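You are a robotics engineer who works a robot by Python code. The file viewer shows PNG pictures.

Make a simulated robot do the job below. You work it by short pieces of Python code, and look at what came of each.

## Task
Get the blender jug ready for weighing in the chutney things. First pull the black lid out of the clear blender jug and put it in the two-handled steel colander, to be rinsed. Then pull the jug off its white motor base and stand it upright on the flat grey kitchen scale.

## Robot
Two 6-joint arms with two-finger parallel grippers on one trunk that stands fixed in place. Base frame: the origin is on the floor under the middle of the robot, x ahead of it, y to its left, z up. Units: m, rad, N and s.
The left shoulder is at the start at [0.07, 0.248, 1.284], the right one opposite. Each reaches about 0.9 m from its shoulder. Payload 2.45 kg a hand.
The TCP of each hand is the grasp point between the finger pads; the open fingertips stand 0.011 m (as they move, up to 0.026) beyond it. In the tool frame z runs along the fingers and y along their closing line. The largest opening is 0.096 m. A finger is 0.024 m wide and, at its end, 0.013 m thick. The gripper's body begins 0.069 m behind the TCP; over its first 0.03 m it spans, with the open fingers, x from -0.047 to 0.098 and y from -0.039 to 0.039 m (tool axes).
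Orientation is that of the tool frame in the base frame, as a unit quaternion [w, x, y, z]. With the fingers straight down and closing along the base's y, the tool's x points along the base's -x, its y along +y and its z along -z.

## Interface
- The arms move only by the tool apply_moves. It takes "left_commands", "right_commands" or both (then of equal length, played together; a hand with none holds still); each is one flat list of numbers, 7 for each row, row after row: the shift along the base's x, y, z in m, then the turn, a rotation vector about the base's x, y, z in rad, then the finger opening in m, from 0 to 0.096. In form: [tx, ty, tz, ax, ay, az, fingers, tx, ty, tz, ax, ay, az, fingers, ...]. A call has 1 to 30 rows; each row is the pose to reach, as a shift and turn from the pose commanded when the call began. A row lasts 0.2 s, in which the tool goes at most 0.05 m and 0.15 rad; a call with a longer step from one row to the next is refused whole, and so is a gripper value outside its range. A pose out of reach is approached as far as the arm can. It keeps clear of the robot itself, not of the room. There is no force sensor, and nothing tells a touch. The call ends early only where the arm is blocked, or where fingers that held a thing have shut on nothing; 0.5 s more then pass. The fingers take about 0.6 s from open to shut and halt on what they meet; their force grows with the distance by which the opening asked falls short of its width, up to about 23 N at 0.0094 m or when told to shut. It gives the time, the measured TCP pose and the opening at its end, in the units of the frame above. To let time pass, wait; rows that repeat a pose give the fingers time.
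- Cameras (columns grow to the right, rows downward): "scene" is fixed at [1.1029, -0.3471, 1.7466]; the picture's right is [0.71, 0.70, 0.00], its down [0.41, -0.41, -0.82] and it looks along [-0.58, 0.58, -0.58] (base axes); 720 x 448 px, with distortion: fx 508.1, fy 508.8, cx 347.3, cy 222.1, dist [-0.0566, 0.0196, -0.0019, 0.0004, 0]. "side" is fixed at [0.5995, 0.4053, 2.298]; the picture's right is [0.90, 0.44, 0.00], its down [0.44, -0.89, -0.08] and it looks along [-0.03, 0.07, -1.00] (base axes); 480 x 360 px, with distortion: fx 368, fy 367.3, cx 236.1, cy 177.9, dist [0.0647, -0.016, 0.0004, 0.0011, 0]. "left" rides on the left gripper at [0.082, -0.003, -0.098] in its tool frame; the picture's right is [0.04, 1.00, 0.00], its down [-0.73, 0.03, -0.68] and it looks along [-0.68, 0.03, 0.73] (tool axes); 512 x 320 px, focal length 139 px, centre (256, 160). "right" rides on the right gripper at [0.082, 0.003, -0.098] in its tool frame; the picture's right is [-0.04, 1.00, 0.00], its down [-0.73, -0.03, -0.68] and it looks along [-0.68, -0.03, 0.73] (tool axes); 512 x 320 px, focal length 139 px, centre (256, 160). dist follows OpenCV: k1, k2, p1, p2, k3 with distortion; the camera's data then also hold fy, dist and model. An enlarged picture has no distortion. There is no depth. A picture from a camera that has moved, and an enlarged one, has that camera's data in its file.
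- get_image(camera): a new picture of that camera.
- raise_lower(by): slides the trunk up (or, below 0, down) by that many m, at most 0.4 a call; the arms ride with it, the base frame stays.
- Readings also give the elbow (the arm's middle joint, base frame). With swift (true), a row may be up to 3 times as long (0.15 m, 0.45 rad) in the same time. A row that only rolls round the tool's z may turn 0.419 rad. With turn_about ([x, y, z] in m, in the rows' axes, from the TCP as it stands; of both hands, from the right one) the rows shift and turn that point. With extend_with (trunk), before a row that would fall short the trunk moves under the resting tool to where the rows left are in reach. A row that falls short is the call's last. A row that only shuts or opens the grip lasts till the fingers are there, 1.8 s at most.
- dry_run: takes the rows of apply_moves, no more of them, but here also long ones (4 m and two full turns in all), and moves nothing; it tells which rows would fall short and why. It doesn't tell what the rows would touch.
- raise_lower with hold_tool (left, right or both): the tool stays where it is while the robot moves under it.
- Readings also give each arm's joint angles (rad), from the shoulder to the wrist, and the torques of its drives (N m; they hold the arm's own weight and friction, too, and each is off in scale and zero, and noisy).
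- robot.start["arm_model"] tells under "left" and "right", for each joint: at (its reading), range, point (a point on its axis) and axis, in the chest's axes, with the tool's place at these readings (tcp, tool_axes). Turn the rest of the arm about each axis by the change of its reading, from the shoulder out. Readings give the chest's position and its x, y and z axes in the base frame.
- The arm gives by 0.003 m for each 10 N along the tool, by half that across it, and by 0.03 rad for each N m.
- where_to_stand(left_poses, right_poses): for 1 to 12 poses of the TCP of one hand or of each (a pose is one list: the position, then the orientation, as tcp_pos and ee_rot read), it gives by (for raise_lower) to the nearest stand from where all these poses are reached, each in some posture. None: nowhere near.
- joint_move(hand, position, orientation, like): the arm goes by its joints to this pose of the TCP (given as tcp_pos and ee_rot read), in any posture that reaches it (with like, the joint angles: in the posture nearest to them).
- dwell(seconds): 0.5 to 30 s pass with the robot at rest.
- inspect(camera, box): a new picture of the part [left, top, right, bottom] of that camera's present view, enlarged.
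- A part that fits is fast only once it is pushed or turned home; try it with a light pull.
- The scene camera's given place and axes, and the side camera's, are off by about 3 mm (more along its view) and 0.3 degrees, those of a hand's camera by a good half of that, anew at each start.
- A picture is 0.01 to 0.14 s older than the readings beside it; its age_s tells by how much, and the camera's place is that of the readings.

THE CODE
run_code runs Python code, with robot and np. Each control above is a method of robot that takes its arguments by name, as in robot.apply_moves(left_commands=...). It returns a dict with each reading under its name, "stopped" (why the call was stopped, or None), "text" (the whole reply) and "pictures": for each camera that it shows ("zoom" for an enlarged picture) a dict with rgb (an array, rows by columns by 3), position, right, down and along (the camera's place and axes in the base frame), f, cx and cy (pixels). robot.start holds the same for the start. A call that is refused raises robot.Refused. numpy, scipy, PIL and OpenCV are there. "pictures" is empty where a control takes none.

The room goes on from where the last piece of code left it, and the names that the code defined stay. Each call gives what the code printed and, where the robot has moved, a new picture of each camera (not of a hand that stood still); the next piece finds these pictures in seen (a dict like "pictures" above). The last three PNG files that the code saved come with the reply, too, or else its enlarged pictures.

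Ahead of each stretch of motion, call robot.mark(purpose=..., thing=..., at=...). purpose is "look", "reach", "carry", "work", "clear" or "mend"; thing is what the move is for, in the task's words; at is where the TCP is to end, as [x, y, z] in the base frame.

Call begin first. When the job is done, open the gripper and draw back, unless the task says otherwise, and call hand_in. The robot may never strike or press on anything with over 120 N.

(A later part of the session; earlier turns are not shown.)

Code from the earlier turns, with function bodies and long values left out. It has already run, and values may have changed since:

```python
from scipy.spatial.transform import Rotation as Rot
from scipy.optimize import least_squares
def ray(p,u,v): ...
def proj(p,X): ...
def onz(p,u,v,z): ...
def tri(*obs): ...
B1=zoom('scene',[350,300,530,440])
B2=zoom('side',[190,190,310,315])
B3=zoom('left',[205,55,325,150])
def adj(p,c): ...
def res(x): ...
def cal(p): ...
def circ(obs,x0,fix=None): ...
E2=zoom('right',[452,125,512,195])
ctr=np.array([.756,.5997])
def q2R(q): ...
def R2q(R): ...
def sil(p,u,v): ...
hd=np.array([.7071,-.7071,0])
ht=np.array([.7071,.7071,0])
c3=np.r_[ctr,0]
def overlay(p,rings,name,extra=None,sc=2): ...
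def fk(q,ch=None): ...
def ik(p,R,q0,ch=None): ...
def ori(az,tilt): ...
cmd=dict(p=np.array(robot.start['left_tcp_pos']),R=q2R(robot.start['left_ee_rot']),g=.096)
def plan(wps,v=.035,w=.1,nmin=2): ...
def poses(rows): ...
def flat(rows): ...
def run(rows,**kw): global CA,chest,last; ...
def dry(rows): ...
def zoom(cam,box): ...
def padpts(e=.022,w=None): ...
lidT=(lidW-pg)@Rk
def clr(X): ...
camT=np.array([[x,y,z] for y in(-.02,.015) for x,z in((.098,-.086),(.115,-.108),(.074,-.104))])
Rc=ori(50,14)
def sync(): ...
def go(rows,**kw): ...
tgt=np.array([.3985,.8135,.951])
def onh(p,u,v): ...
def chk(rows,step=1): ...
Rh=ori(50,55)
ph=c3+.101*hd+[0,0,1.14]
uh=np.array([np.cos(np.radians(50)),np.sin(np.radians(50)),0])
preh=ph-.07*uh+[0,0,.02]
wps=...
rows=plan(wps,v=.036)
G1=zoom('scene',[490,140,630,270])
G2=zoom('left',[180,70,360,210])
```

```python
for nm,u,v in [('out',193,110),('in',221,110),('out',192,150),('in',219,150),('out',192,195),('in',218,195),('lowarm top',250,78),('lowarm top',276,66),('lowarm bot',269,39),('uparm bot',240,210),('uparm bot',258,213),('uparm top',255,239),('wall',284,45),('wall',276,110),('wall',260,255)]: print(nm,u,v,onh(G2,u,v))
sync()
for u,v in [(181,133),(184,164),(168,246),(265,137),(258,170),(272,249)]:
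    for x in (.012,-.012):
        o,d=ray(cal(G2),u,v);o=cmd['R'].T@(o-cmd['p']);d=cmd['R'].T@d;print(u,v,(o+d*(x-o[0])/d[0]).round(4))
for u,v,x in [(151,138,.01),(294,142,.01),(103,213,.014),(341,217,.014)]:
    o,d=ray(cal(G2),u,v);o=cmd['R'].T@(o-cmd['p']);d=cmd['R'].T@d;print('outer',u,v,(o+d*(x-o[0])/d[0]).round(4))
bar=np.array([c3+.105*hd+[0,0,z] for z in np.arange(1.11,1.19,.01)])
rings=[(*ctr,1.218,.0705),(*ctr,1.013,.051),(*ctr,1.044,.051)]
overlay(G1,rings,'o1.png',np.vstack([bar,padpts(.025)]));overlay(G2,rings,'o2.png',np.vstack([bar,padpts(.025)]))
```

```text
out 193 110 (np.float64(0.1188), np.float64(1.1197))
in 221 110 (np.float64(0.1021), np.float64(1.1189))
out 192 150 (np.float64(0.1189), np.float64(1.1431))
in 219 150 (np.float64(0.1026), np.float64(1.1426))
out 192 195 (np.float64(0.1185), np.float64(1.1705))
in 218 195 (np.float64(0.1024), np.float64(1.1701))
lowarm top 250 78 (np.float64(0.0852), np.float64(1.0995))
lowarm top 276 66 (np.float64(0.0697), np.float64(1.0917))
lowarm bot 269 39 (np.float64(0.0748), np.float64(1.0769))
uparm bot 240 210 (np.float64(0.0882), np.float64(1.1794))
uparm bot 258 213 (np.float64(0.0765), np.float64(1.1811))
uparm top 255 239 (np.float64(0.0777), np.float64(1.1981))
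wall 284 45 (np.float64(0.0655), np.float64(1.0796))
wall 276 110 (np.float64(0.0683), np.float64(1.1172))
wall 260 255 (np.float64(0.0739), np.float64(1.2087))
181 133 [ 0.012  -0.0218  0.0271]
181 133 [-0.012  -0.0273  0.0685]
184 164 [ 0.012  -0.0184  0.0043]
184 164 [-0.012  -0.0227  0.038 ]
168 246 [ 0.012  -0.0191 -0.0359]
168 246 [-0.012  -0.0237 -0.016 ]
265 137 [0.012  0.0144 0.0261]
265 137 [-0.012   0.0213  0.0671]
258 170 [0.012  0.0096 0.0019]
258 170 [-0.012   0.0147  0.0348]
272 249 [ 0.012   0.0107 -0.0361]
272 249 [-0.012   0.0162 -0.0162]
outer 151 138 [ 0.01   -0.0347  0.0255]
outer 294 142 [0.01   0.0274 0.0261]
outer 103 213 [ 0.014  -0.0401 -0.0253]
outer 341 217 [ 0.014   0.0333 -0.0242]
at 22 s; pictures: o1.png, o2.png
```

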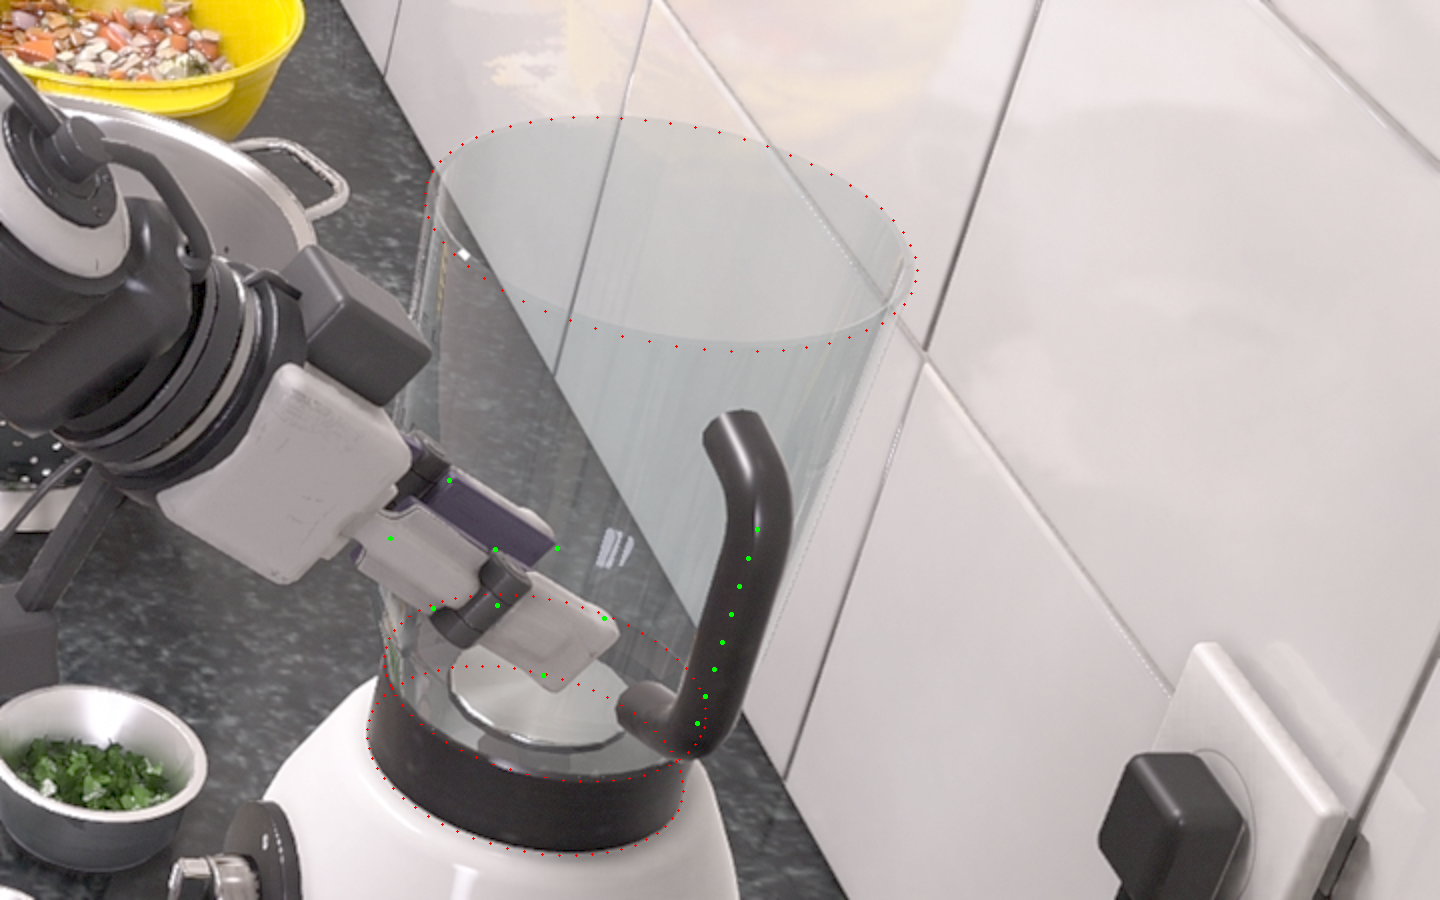

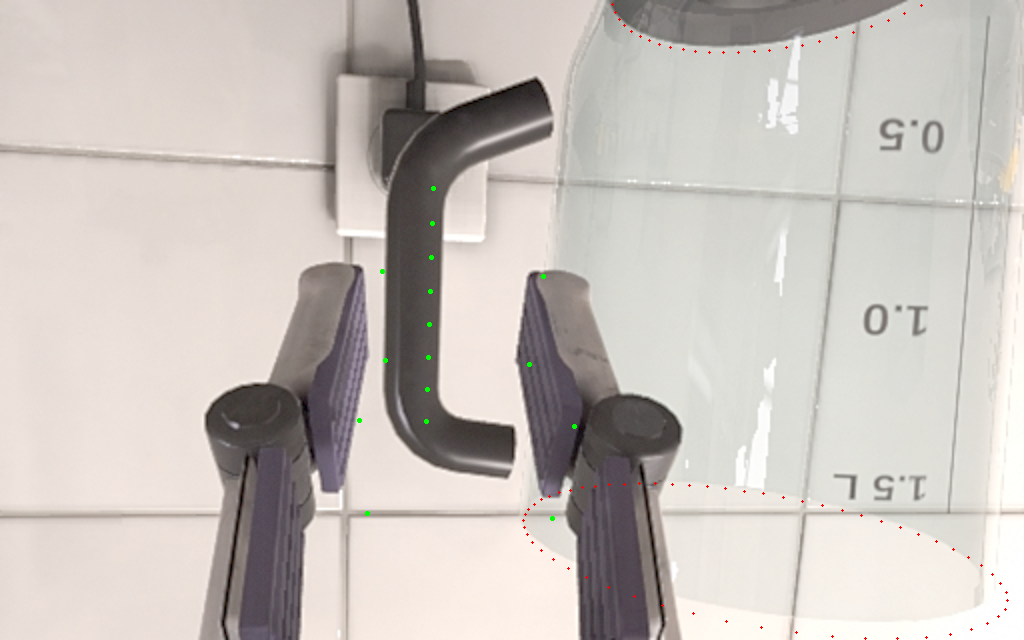

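```python
Rh=ori(50,51);barp=c3+.107*hd+.0025*ht+[0,0,1.142];ph=barp-.002*Rh[:,2]
rows=plan([(ph-.04*uh+[0,0,.008],ori(50,53),.031),(ph,Rh,.031)],v=.016);chk(rows)
robot.mark(purpose='reach',thing='clear blender jug',at=ph.tolist())
go(rows)
G1=zoom('scene',[490,140,630,270]);G2=zoom('left',[180,70,360,230]);G3=zoom('side',[265,140,365,225])
```

```text
0 [0.782 0.477 1.162] [ 2.11  0.19  0.    1.17 -1.5  -0.63  1.85] 0.0 col 0.268 jug 0.012
1 [0.788 0.481 1.159] [ 2.08  0.19  0.    1.12 -1.45 -0.62  1.8 ] 0.0 col 0.266 jug 0.011
2 [0.798 0.487 1.155] [ 2.05  0.2   0.    1.05 -1.38 -0.62  1.71] 0.0 col 0.264 jug 0.01
3 [0.809 0.496 1.151] [ 2.    0.21  0.    0.95 -1.27 -0.62  1.6 ] 0.0 col 0.262 jug 0.008
4 [0.819 0.506 1.147] [ 1.95  0.22  0.    0.84 -1.16 -0.62  1.47] 0.0 col 0.258 jug 0.008
5 [0.826 0.515 1.145] [ 1.9   0.23  0.    0.74 -1.07 -0.64  1.36] 0.0 col 0.256 jug 0.008
6 [0.83  0.521 1.144] [ 1.87  0.24  0.    0.67 -1.01 -0.65  1.29] 0.0 col 0.255 jug 0.005
7 [0.832 0.525 1.143] [ 1.85  0.24  0.    0.63 -0.98 -0.66  1.25] 0.0 col 0.254 jug 0.003
8 every row is in reach
stopped None
time 25.1
left_tcp_pos [0.8354, 0.5261, 1.1422]
left_gripper_width 0.031
left_joint angles [1.848, 0.239, 0.0, 0.625, -0.976, -0.653, 1.251]
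left_joint torques [28.2, -1.17, 1.9, -7.98, -0.53, 0.29, 0.02]
chest position [0.006, 0.0004, 1.2845]
err [ 0.003   0.0015 -0.0011] [-0.0006 -0.0019 -0.0018]
at 25 s; pictures: scene, left, side, 068_zoom.png, 069_zoom.png, 070_zoom.png
```

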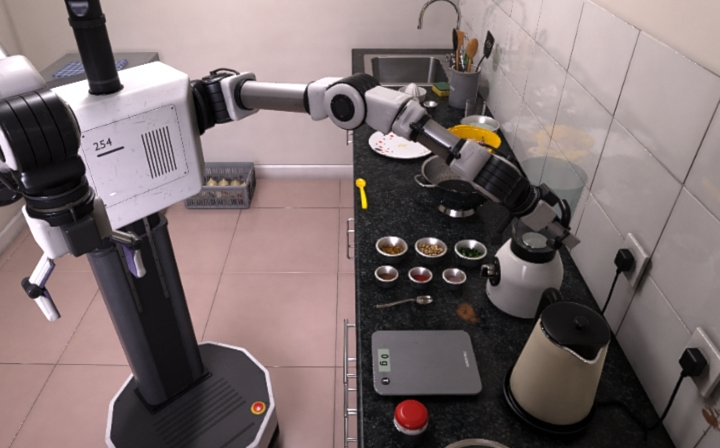

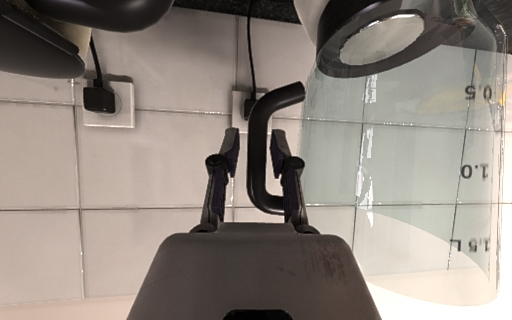

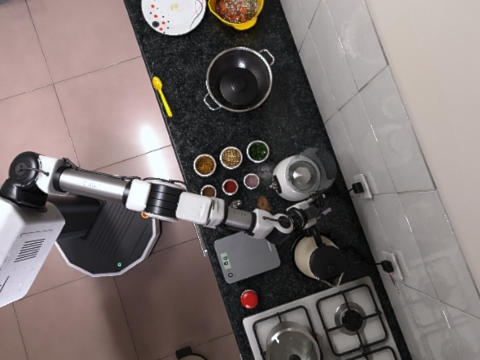

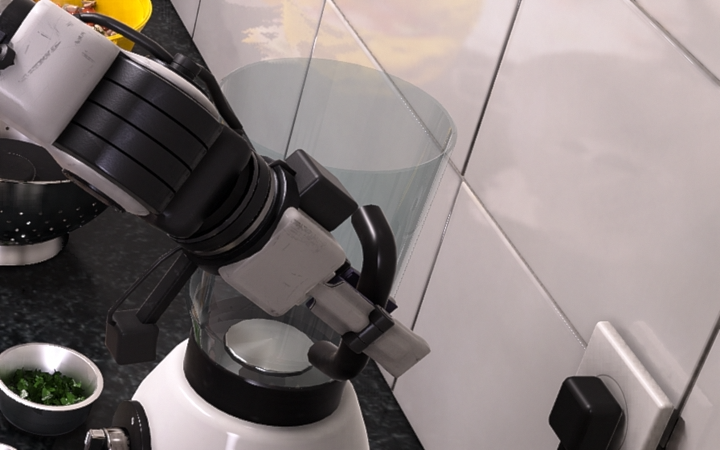

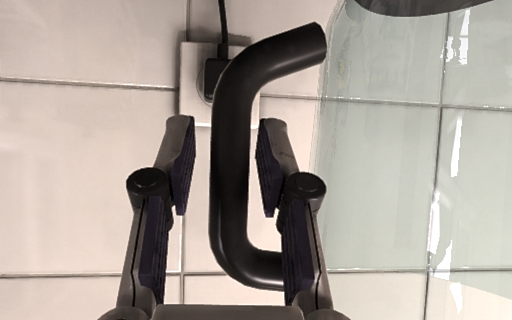

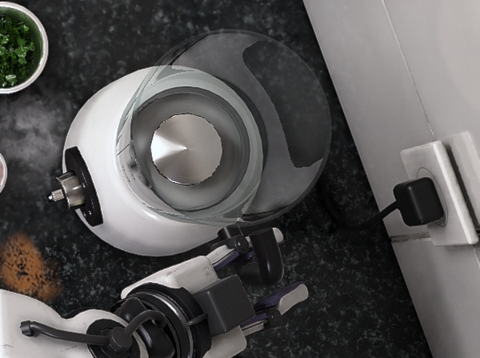

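```python
sync();d=.0026*Rh[:,1]-.002*uh
robot.mark(purpose='reach',thing='clear blender jug',at=(cmd['p']+d).tolist())
run([[*d,0,0,0,.026],[*d,0,0,0,0]])
H1=zoom('scene',[470,140,640,325]);H2=zoom('left',[200,0,512,310]);H3=zoom('side',[265,140,365,225])
```

```text
stopped None
time 26.2
left_tcp_pos [0.8319, 0.5251, 1.1421]
left_gripper_width 0.0173
left_joint angles [1.866, 0.243, 0.0, 0.66, -1.0, -0.642, 1.276]
left_joint torques [27.76, -1.02, 1.67, -7.59, -0.37, 0.19, 0.07]
chest position [0.0062, 0.0004, 1.2845]
err [-0.0002 -0.0011 -0.0001] [-0.0011  0.0024 -0.0004]
at 26 s; pictures: scene, left, side, 073_zoom.png, 074_zoom.png, 075_zoom.png
```

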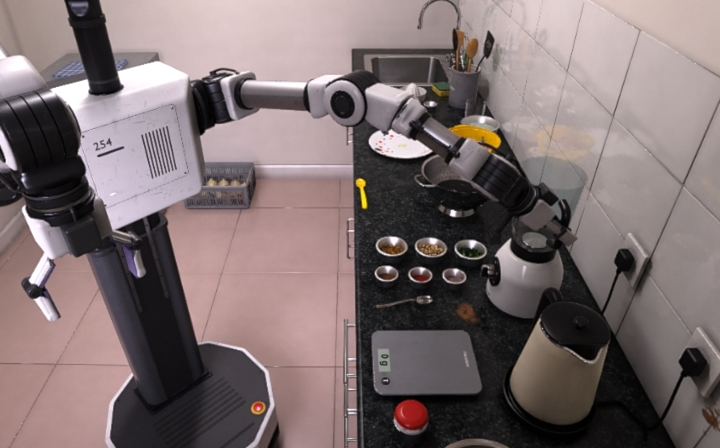

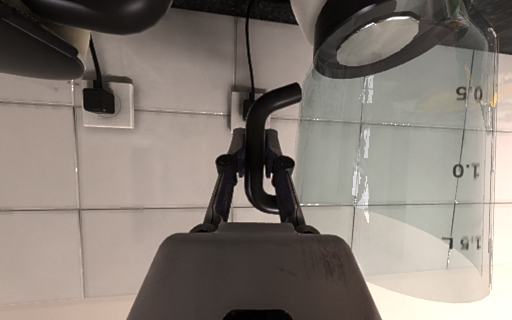

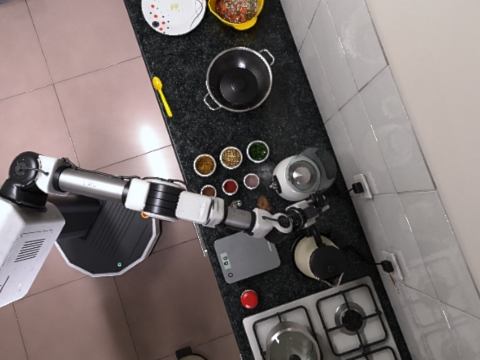

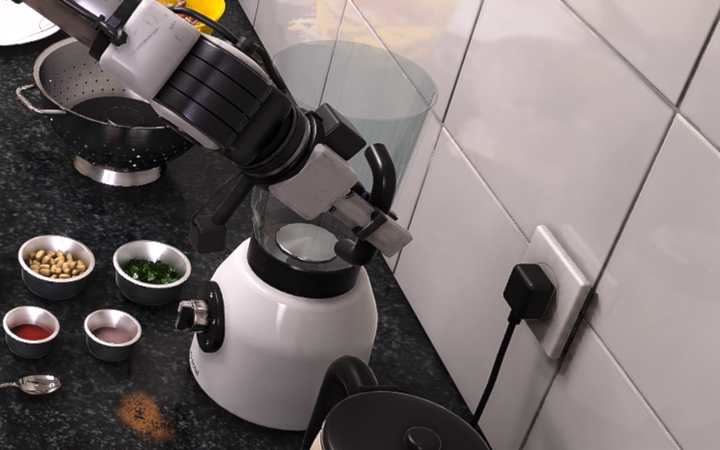

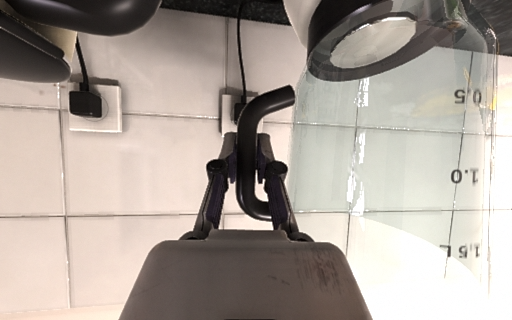

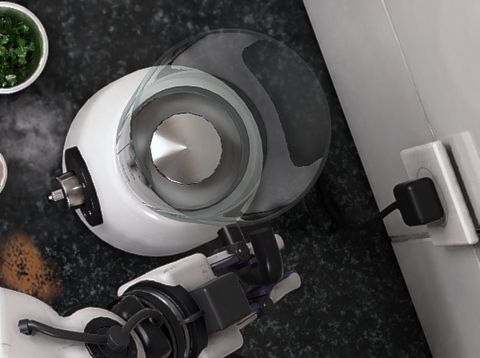

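```python
sync();pj=cmd['p'].copy();Rj=cmd['R'].copy()
robot.mark(purpose='work',thing='clear blender jug',at=(pj+[0,0,.016]).tolist())
go([[0,0,z,*(ht*min(.018,z*3)),0] for z in (.002,.004,.007,.010,.013,.016)])
I1=zoom('scene',[470,140,640,325]);I2=zoom('left',[200,0,512,310]);I3=zoom('side',[265,140,365,225])
```

```text
stopped None
time 27.9
left_tcp_pos [0.8327, 0.5257, 1.1589]
left_gripper_width 0.0179
left_joint angles [1.89, 0.239, 0.0, 0.654, -0.974, -0.674, 1.23]
left_joint torques [33.61, -1.95, 1.79, -10.67, -1.61, 0.38, -0.55]
chest position [0.0077, 0.0009, 1.2837]
err [0.0008 0.0006 0.0008] [-0.0083  0.0012  0.0026]
at 28 s; pictures: scene, left, side, 079_zoom.png, 080_zoom.png, 081_zoom.png
```

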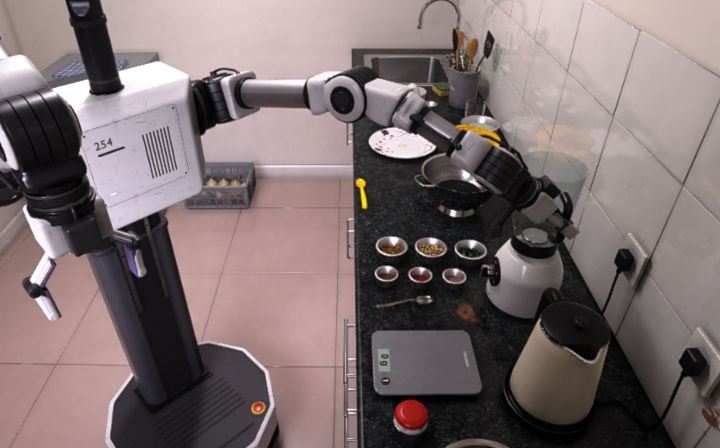

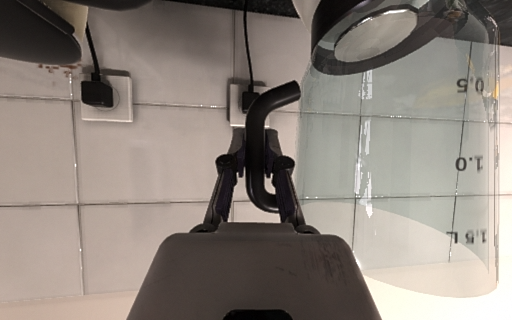

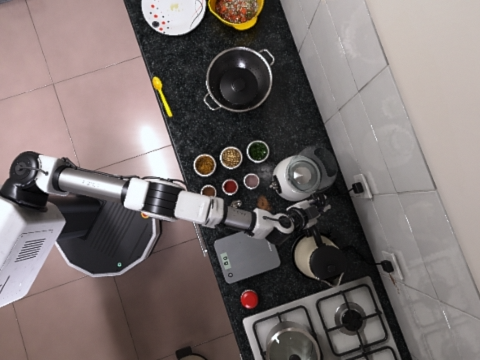

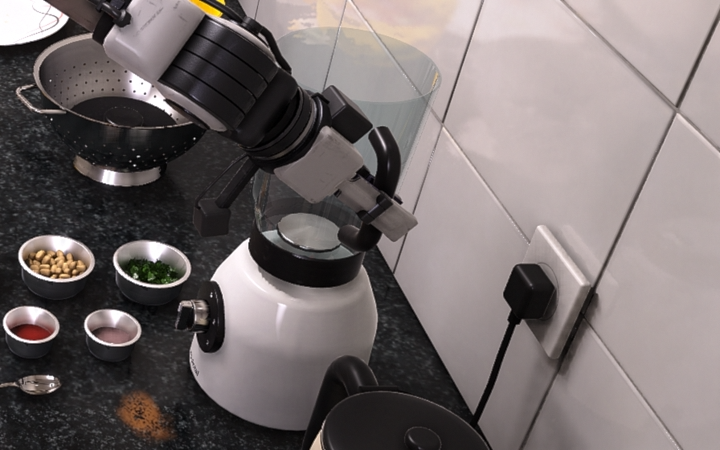

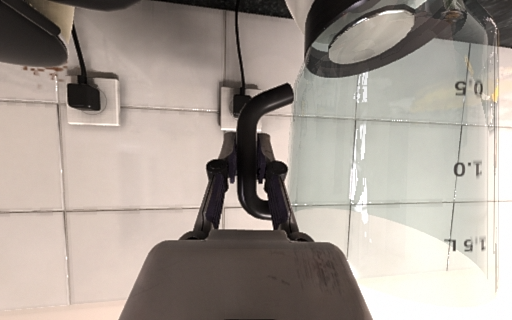

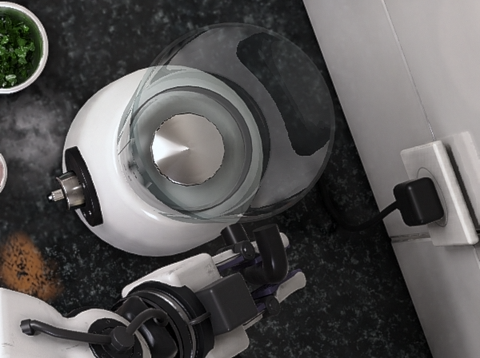

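```python
robot.mark(purpose='work',thing='clear blender jug',at=(pj+[0,0,.056]).tolist())
go([[-.001,-.0005,z,*(ht*.022*z/.04),0] for z in (.003,.009,.017,.026,.034,.04)])
I1=zoom('scene',[470,120,640,305]);I2=zoom('left',[200,0,512,310]);I3=zoom('side',[265,135,365,220])
```

```text
stopped None
time 30.4
left_tcp_pos [0.83, 0.5237, 1.1987]
left_gripper_width 0.0179
left_joint angles [1.943, 0.232, 0.0, 0.641, -0.941, -0.737, 1.148]
left_joint torques [32.18, -2.57, 1.65, -10.62, -1.72, 0.54, -0.45]
chest position [0.0076, 0.0008, 1.2837]
err [-0.0009 -0.0009  0.0006] [-0.0021  0.0026  0.0025]
at 30 s; pictures: scene, left, side, 085_zoom.png, 086_zoom.png, 087_zoom.png
```

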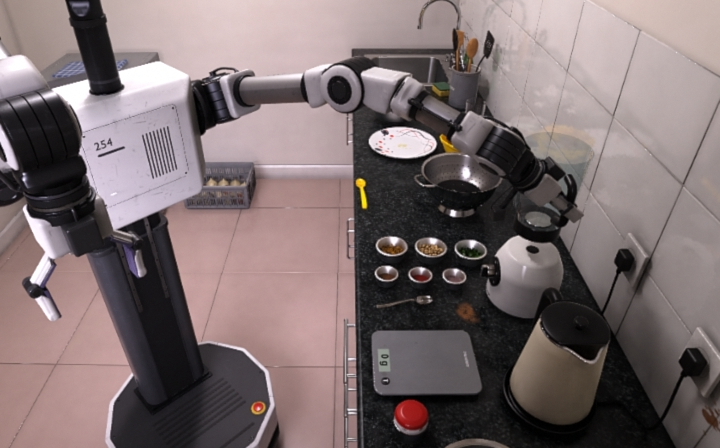

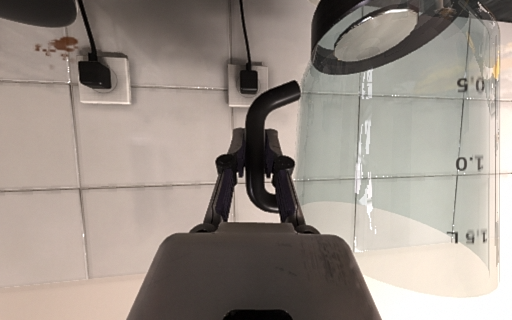

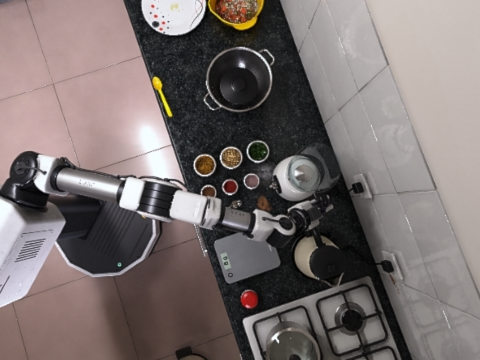

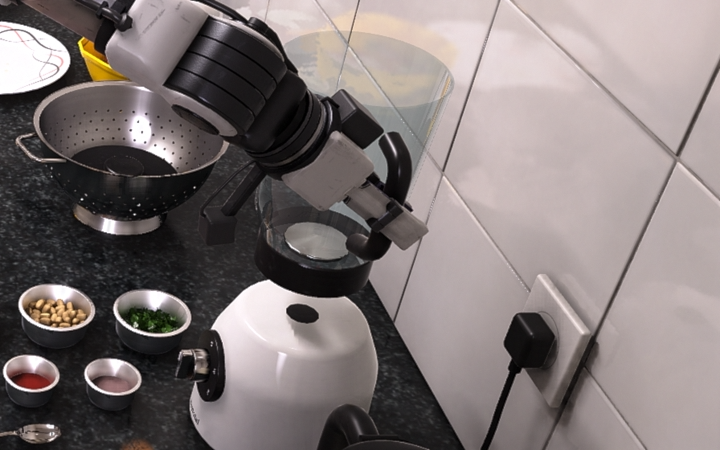

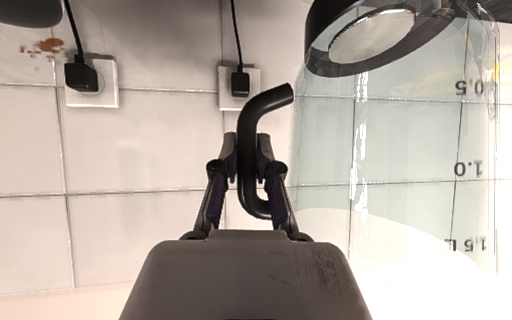

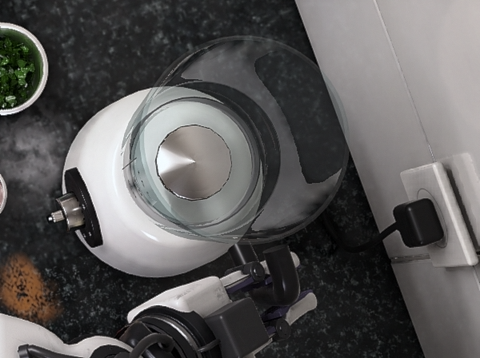

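```python
def jugfit(obs,x0):
    def f(x):
        R=Rot.from_rotvec([x[3],x[4],0]).as_matrix();r=[]
        for p,h,rad,L in obs:
            for u,v in L:
                o,d=ray(cal(p),u,v);o=R.T@(o-x[:3]);d=R.T@d;X=o+d*(h-o[2])/d[2];r.append(np.linalg.norm(X[:2])-rad)
        return r
    s=least_squares(f,x0);return s.x.round(4),np.abs(s.fun).max().round(4)
j0=jugfit([(H1,.205,.07,[(272,50),(310,40),(360,43),(410,60),(438,92),(420,114)]),(H1,0,.051,[(248,262),(270,286),(315,298),(345,293)]),(H3,.205,.07,[(233,29),(331,126),(300,57),(165,57),(300,196)]),(H3,.035,.0305,[(186,113),(221,149),(186,184),(150,149)])],[.756,.6,1.013,0,0]);print(j0)
j1=jugfit([(I1,.205,.07,[(281,41),(320,30),(370,32),(425,50),(454,80),(436,100)]),(I1,0,.051,[(255,260),(277,285),(323,297),(354,292)]),(I3,.205,.07,[(248,36),(350,138),(320,66),(176,66),(320,211)]),(I3,.035,.0305,[(194,125),(231,162),(194,199),(157,162)])],[.756,.6,1.07,0,0]);print(j1)
sync()
print('timer',tri((cal(B1),267,358),(cal(B2),238,314),(cal(B3),116,260)))
jT=cmd['R'].T@(j1[0][:3]-cmd['p'])
Rs=Rot.from_rotvec([-(j1[0][3]-j0[0][3]),-(j1[0][4]-j0[0][4]),0]).as_matrix()@cmd['R']
sc=np.array([.7245,.270,.882]);ps=sc-Rs@jT;print(ps)
w1=cmd['p']+(ps-cmd['p'])*.35+[-.025,0,0];w1[2]=1.195
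w2=cmd['p']+(ps-cmd['p'])*.85+[-.01,0,0];w2[2]=1.12
rows=plan([(w1,Rs,0),(w2,Rs,0),(ps+[0,0,.02],Rs,0)],v=.026);chk(rows,2)
```

```text
(array([ 7.5420e-01,  5.9870e-01,  1.0149e+00, -2.0000e-03,  6.0000e-04]), np.float64(0.0034))
(array([ 0.7504,  0.5976,  1.0723, -0.0027,  0.0081]), np.float64(0.0035))
timer (array([0.7936, 0.1237, 0.9185]), [0.0004, 0.0008, 0.0008])
[0.80314996 0.19601133 1.00894168]
0 [0.827 0.518 1.199] [ 1.96  0.22  0.    0.68 -0.97 -0.73  1.18] 0.0 col 0.309 jug 0.011
2 [0.815 0.487 1.198] [ 2.05  0.19  0.    0.87 -1.08 -0.71  1.36] 0.0 col 0.309 jug 0.034
4 [0.799 0.439 1.197] [ 2.12  0.11  0.    1.04 -1.16 -0.71  1.54] 0.0 col 0.307 jug 0.068
6 [0.796 0.391 1.193] [ 2.13  0.03  0.    1.09 -1.14 -0.73  1.61] 0.0 col 0.303 jug 0.113
8 [0.796 0.34  1.178] [ 2.11 -0.07  0.    1.09 -1.1  -0.76  1.67] 0.0 col 0.289 jug 0.162
10 [0.796 0.292 1.154] [ 2.06 -0.15  0.    1.06 -1.07 -0.8   1.72] 0.0 col 0.265 jug 0.21
12 [0.797 0.251 1.126] [ 1.99 -0.22  0.    1.   -1.04 -0.83  1.76] 0.0 col 0.236 jug 0.249
14 [0.799 0.222 1.09 ] [ 1.9  -0.26  0.    0.92 -1.04 -0.87  1.8 ] 0.0 col 0.201 jug 0.278
16 [0.802 0.203 1.049] [ 1.79 -0.29  0.    0.81 -1.06 -0.9   1.82] 0.0 col 0.159 jug 0.298
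18 [0.803 0.196 1.029] [ 1.73 -0.29  0.    0.74 -1.07 -0.92  1.82] 0.0 col 0.139 jug 0.305
19 every row is in reach
at 30 s; pictures: scene, side
```

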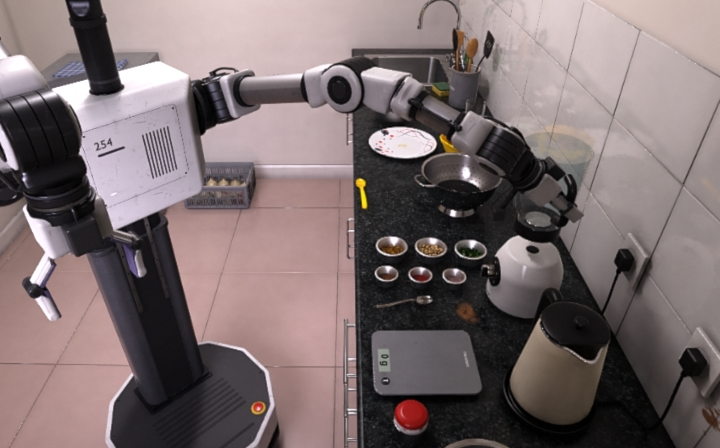

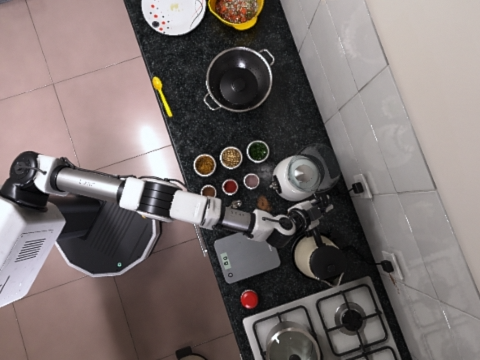

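```python
for dy in (0,-10,-20):
    Rz=Rot.from_euler('z',dy,degrees=True).as_matrix();R=Rz@Rs;p=sc-R@jT;q=np.array([1.73,-.29,0,.74,-1.07,-.92,1.82])
    for b in (0,.04,.06,.08):
        q,e=ik(p-b*(Rz@uh)+[0,0,b*.3],R,q);print(dy,b,q.round(2),round(e,4))
```

```text
0 0 [ 1.65 -0.28  0.    0.65 -1.08 -0.93  1.8 ] 0.0
0 0.04 [ 1.75 -0.35  0.    0.83 -1.08 -0.92  1.91] 0.0
0 0.06 [ 1.8  -0.39  0.    0.9  -1.06 -0.91  1.95] 0.0
0 0.08 [ 1.82 -0.4   0.    0.92 -1.03 -0.91  1.94] 0.0133
-10 0 [ 1.79 -0.3   0.    0.97 -1.26 -0.72  1.97] 0.0
-10 0.04 [ 1.88 -0.38  0.    1.14 -1.27 -0.7   2.08] 0.0
-10 0.06 [ 1.92 -0.4   0.    1.19 -1.25 -0.68  2.1 ] 0.0086
-10 0.08 [ 1.95 -0.4   0.    1.23 -1.24 -0.65  2.1 ] 0.0275
-20 0 [ 1.88 -0.31  0.    1.2  -1.54 -0.55  2.18] 0.0
-20 0.04 [ 1.97 -0.39  0.    1.36 -1.58 -0.55  2.33] 0.0
-20 0.06 [ 2.01 -0.4   0.    1.42 -1.62 -0.52  2.39] 0.0136
-20 0.08 [ 2.04 -0.4   0.    1.48 -1.67 -0.48  2.45] 0.0306
at 30 s; pictures: none, as the robot has not moved
```

```python
rows=plan([(w1,Rs,0),(w2,Rs,0),(ps+[0,0,.015],Rs,0)],v=.026)
robot.mark(purpose='carry',thing='clear blender jug',at=ps.tolist())
go(rows)
J1=zoom('scene',[350,235,530,420]);J2=zoom('left',[200,0,512,310]);J3=zoom('side',[195,200,305,305])
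```

```text
stopped None
time 34.8
left_tcp_pos [0.8019, 0.1925, 1.0253]
left_gripper_width 0.0179
left_joint angles [1.721, -0.293, 0.0, 0.74, -1.072, -0.915, 1.824]
left_joint torques [32.61, 2.29, 1.89, -8.15, -1.86, -0.99, -0.43]
chest position [0.0075, 0.0, 1.2842]
err [-0.0012 -0.0035  0.0014] [-0.0028  0.0036 -0.0012]
at 35 s; pictures: scene, left, side, 093_zoom.png, 094_zoom.png, 095_zoom.png
```

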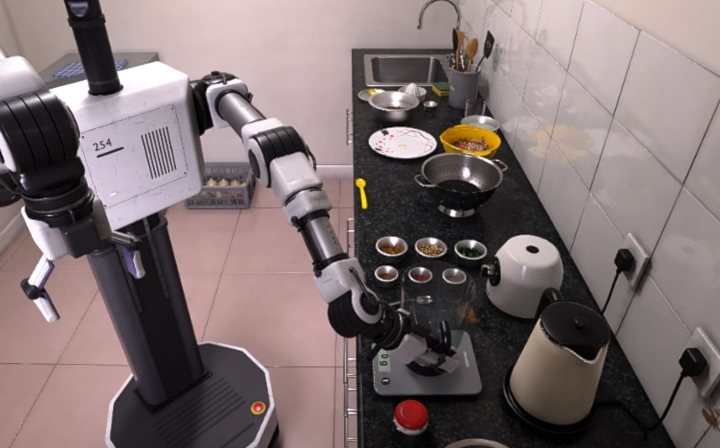

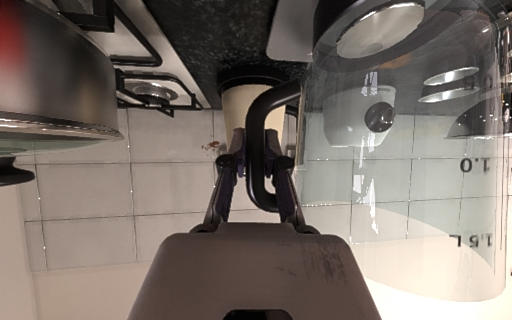

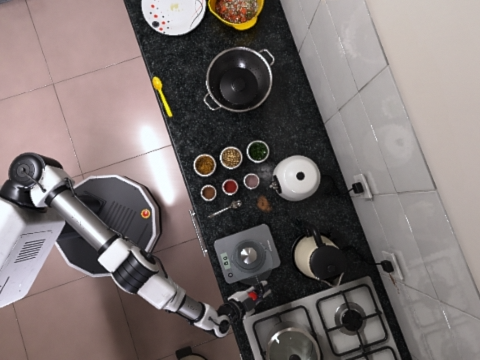

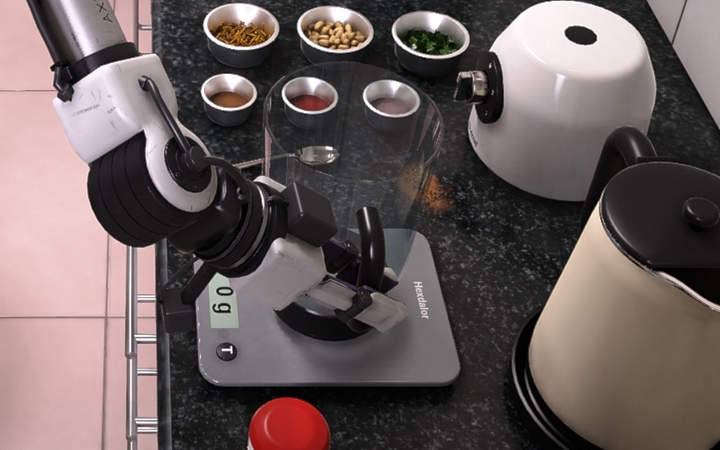

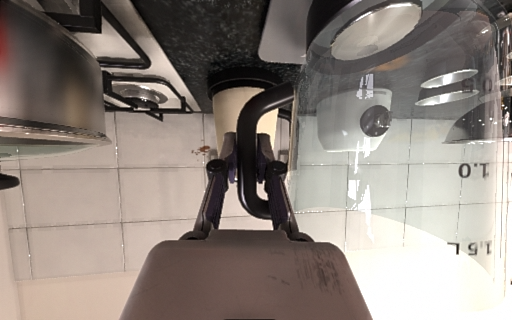

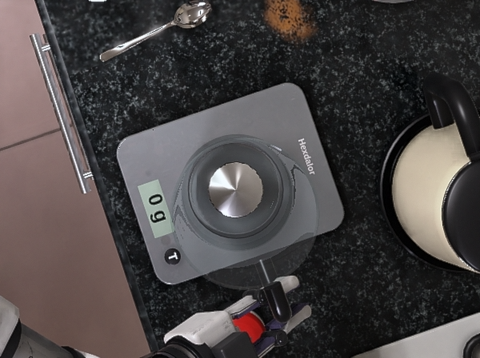

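```python
j2=jugfit([(J1,.205,.07,[(264,115),(290,75),(345,62),(410,80),(443,125),(420,165)]),(J1,0,.051,[(277,313),(297,334),(330,341),(360,334)]),(J3,.205,.07,[(173,219),(318,216),(246,291),(295,269),(195,270)]),(J3,.035,.0305,[(236,163),(263,190),(236,217),(209,190)])],[.72,.27,.9,0,0]);print(j2)
robot.mark(purpose='carry',thing='clear blender jug',at=ps.tolist())
go([[0,.002*z/.017,-z,0,0,0,0] for z in (.003,.008,.012,.015,.017)])
J1=zoom('scene',[360,300,500,410]);J2=zoom('left',[200,0,512,310]);J3=zoom('side',[195,200,305,305])
```

```text
(array([ 0.7223,  0.2644,  0.8954, -0.015 ,  0.0043]), np.float64(0.0037))
stopped None
time 36.2
left_tcp_pos [0.8007, 0.1952, 1.0103]
left_gripper_width 0.0179
left_joint angles [1.682, -0.29, 0.0, 0.717, -1.107, -0.918, 1.845]
left_joint torques [27.11, 1.81, 2.0, -6.22, -0.72, -0.76, -0.23]
chest position [0.0061, -0.0011, 1.2839]
err [-0.0024 -0.0028  0.0034] [ 0.0109 -0.0008 -0.0059]
at 36 s; pictures: scene, left, side, 099_zoom.png, 100_zoom.png, 101_zoom.png
```

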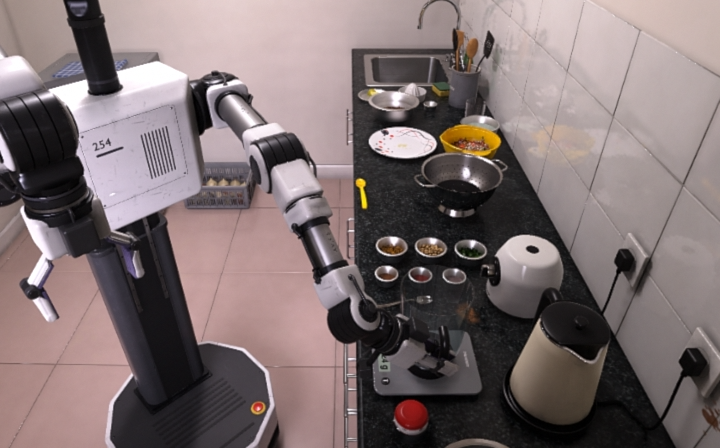

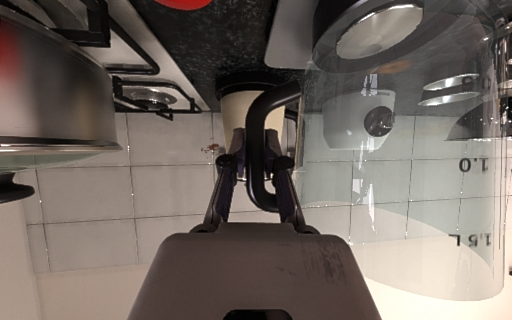

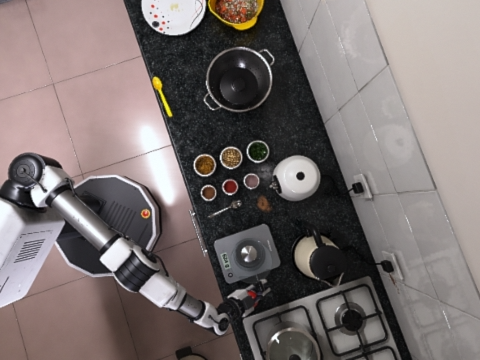

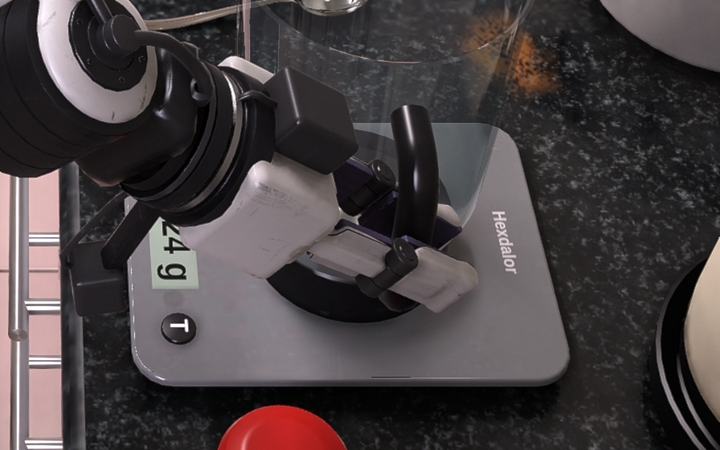

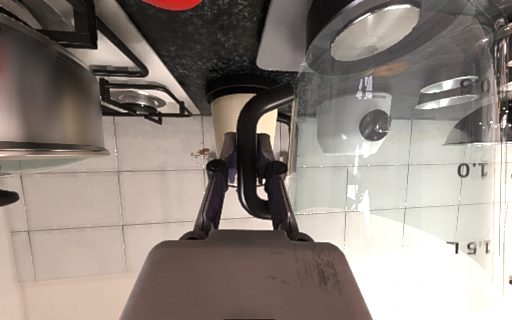

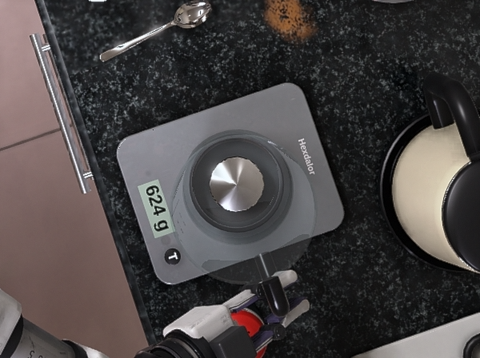

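```python
sync()
robot.mark(purpose='clear',thing='clear blender jug',at=cmd['p'].tolist())
run([[0,0,0,0,0,0,.030]])
sync();p0=cmd['p'].copy()
end=np.array([.73,.14,1.22])
rows=plan([(p0-.025*uh+[0,0,.006],cmd['R'],.03),(p0-.052*uh+[0,0,.022],cmd['R'],.03),(p0-.062*uh+[0,0,.085],ori(44,48),.03),(end,ori(28,40),.06)],v=.02,w=.08)
ctr_old=ctr.copy();ctr=np.array([.722,.267]);chk(rows);ctr=ctr_old
J2=zoom('left',[180,70,360,230]);J3=zoom('side',[195,215,305,320])
```

```text
stopped None
time 37.6
left_tcp_pos [0.8019, 0.1989, 1.0078]
left_gripper_width 0.03
left_joint angles [1.676, -0.281, 0.0, 0.71, -1.108, -0.909, 1.845]
left_joint torques [27.83, 0.81, 2.09, -6.68, -0.81, -0.21, 0.13]
chest position [0.0061, -0.0008, 1.2837]
err [ 0.0012  0.0037 -0.0025] [-0.0052 -0.0035  0.0041]
0 [0.799 0.195 1.008] [ 1.69 -0.29  0.    0.73 -1.11 -0.91  1.85] 0.0 col 0.118 jug 0.002
1 [0.793 0.188 1.011] [ 1.71 -0.31  0.    0.77 -1.11 -0.91  1.88] 0.0 col 0.12 jug 0.004
2 [0.784 0.177 1.015] [ 1.74 -0.33  0.    0.83 -1.11 -0.9   1.92] 0.0 col 0.125 jug 0.005
3 [0.771 0.163 1.024] [ 1.79 -0.37  0.    0.91 -1.09 -0.9   1.96] 0.0 col 0.134 jug 0.007
4 [0.767 0.157 1.038] [ 1.84 -0.38  0.    0.95 -1.07 -0.89  1.96] 0.0 col 0.148 jug 0.009
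5 [0.765 0.154 1.057] [ 1.91 -0.39  0.    1.02 -1.04 -0.84  1.94] 0.0 col 0.167 jug 0.011
6 [0.764 0.153 1.078] [ 1.98 -0.39  0.    1.09 -1.   -0.77  1.9 ] 0.0 col 0.188 jug 0.013
7 [0.761 0.151 1.098] [ 2.05 -0.39  0.    1.15 -0.96 -0.71  1.85] 0.0 col 0.208 jug 0.014
8 [0.758 0.149 1.117] [ 2.1  -0.39  0.    1.2  -0.91 -0.67  1.79] 0.0 col 0.227 jug 0.015
9 [0.754 0.147 1.136] [ 2.16 -0.39  0.    1.24 -0.85 -0.63  1.71] 0.0 col 0.245 jug 0.014
10 [0.75  0.145 1.155] [ 2.22 -0.39  0.    1.28 -0.78 -0.59  1.61] 0.0 col 0.264 jug 0.013
11 [0.745 0.144 1.173] [ 2.27 -0.39  0.    1.31 -0.7  -0.56  1.5 ] 0.0 col 0.283 jug 0.011
12 [0.739 0.142 1.192] [ 2.32 -0.38  0.    1.34 -0.6  -0.54  1.37] 0.0 col 0.301 jug 0.009
13 [0.735 0.141 1.206] [ 2.36 -0.38  0.    1.36 -0.52 -0.53  1.26] 0.0 col 0.315 jug 0.007
14 [0.732 0.14  1.215] [ 2.39 -0.37  0.    1.37 -0.47 -0.53  1.19] 0.0 col 0.324 jug 0.006
15 [0.73 0.14 1.22] [ 2.4  -0.37  0.    1.37 -0.44 -0.53  1.15] 0.0 col 0.329 jug 0.005
16 left hand would fall short: row 8, 9, 10, 11, 12, 13, 14, 15, 16 (row 8: the arm would meet the robot's body; short by 0.008 m and 0.017 rad; the last pose is in reach with the trunk moved by -0.25 m; with extend_with the robot looks for a place from which the rows are in reach)
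at 38 s; pictures: scene, left, side, 105_zoom.png, 106_zoom.png
```

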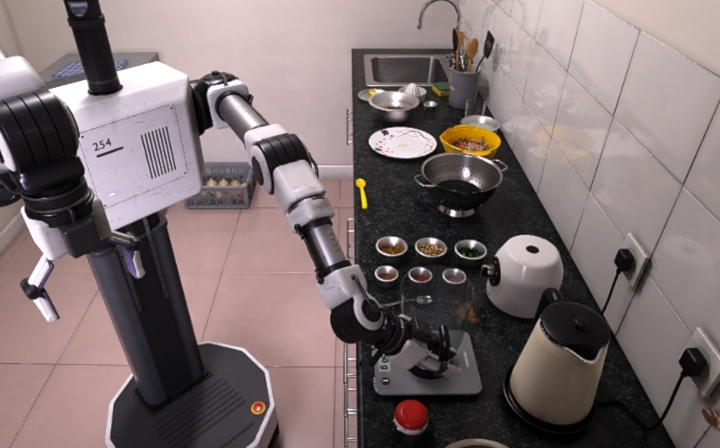

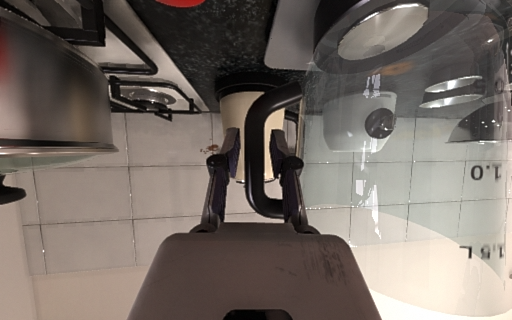

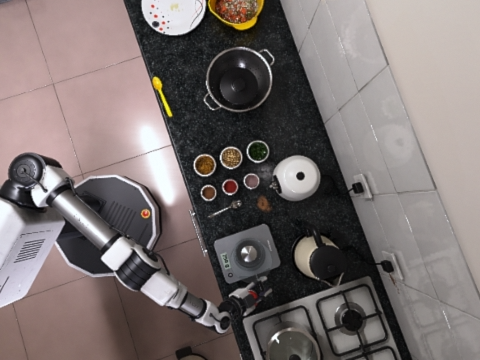

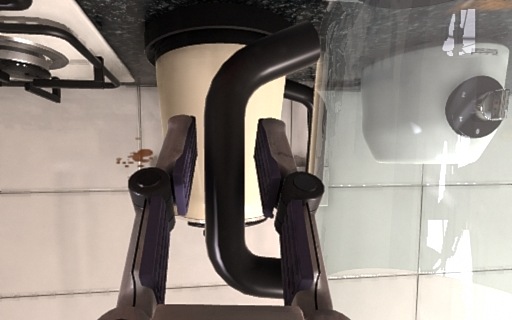

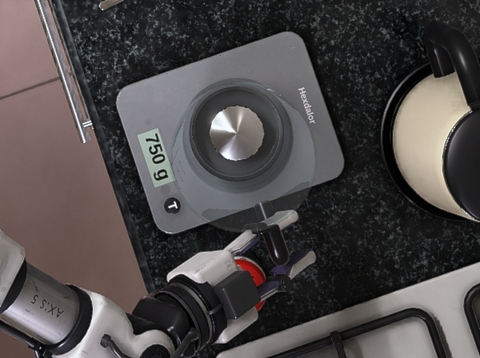

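```python
ctr=np.array([.722,.267])
end=np.array([.77,.165,1.23])
rows=plan([(p0-.025*uh+[0,0,.006],cmd['R'],.03),(p0-.050*uh+[0,0,.022],cmd['R'],.03),(p0-.056*uh+.006*hd+[0,0,.085],ori(39,45),.03),(np.array([.771,.156,1.16]),ori(29,37),.036),(end,ori(20,28),.08)],v=.02,w=.08)
chk(rows)
```

```text
0 [0.799 0.195 1.008] [ 1.69 -0.29  0.    0.73 -1.11 -0.91  1.86] 0.0 col 0.118 jug 0.002
1 [0.792 0.188 1.011] [ 1.71 -0.31  0.    0.77 -1.11 -0.91  1.88] 0.0 col 0.12 jug 0.004
2 [0.783 0.177 1.015] [ 1.74 -0.33  0.    0.83 -1.11 -0.9   1.92] 0.0 col 0.125 jug 0.005
3 [0.771 0.163 1.026] [ 1.8  -0.37  0.    0.91 -1.09 -0.9   1.96] 0.0 col 0.136 jug 0.007
4 [0.77  0.157 1.041] [ 1.84 -0.38  0.    0.95 -1.06 -0.88  1.94] 0.0 col 0.151 jug 0.011
5 [0.77  0.154 1.061] [ 1.92 -0.38  0.    1.03 -1.02 -0.79  1.89] 0.0 col 0.17 jug 0.015
6 [0.77  0.152 1.082] [ 2.01 -0.37  0.    1.11 -0.96 -0.68  1.79] 0.0 col 0.192 jug 0.019
7 [0.77  0.152 1.102] [ 2.07 -0.35  0.    1.16 -0.88 -0.62  1.67] 0.0 col 0.212 jug 0.021
8 [0.771 0.153 1.122] [ 2.12 -0.33  0.    1.18 -0.77 -0.58  1.51] 0.0 col 0.231 jug 0.018
9 [0.771 0.154 1.142] [ 2.16 -0.31  0.    1.18 -0.63 -0.57  1.33] 0.0 col 0.251 jug 0.014
10 [0.771 0.156 1.161] [ 2.19 -0.29  0.    1.17 -0.5  -0.59  1.14] 0.0 col 0.27 jug 0.011
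11 [0.771 0.158 1.181] [ 2.22 -0.27  0.    1.15 -0.38 -0.62  0.97] 0.0 col 0.29 jug 0.006
12 [0.771 0.161 1.201] [ 2.24 -0.24  0.    1.11 -0.27 -0.68  0.82] 0.0 col 0.309 jug -0.003
13 [0.77  0.163 1.215] [ 2.25 -0.23  0.    1.08 -0.21 -0.73  0.71] 0.0 col 0.324 jug -0.011
14 [0.77  0.164 1.225] [ 2.26 -0.21  0.    1.05 -0.17 -0.77  0.65] 0.0 col 0.334 jug -0.016
15 [0.77  0.165 1.23 ] [ 2.26 -0.21  0.    1.03 -0.16 -0.8   0.62] 0.0 col 0.338 jug -0.019
16 every row is in reach
at 38 s; pictures: scene, side
```

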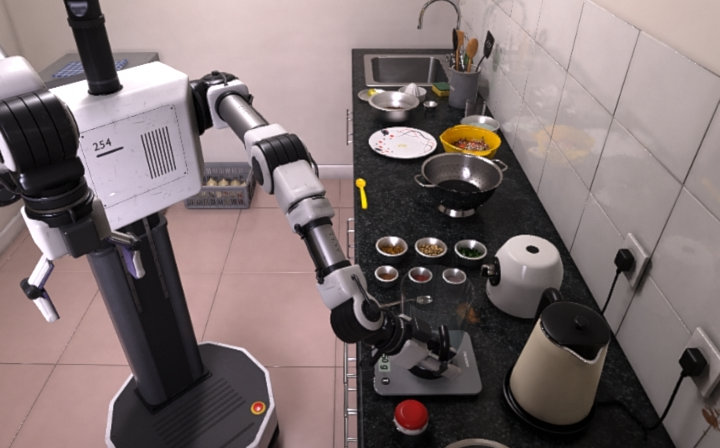

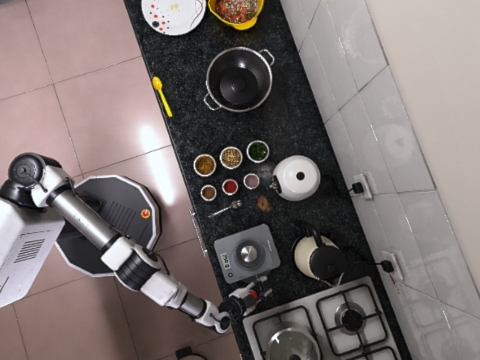

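```python
robot.mark(purpose='clear',thing='clear blender jug',at=end.tolist())
go(rows)
K1=zoom('scene',[350,225,570,420]);K2=zoom('side',[190,35,290,120]);K3=zoom('side',[180,130,360,320])
```

```text
stopped None
time 41.8
left_tcp_pos [0.7707, 0.1677, 1.2281]
left_gripper_width 0.0801
left_joint angles [2.258, -0.206, 0.0, 1.037, -0.157, -0.789, 0.628]
left_joint torques [24.85, 2.92, 1.76, -7.6, -0.31, 0.53, 0.11]
chest position [0.0056, -0.0008, 1.2837]
err [ 0.0007  0.0027 -0.0019] [-0.0027 -0.0003  0.0026]
at 42 s; pictures: scene, left, side, 112_zoom.png, 113_zoom.png, 114_zoom.png
```

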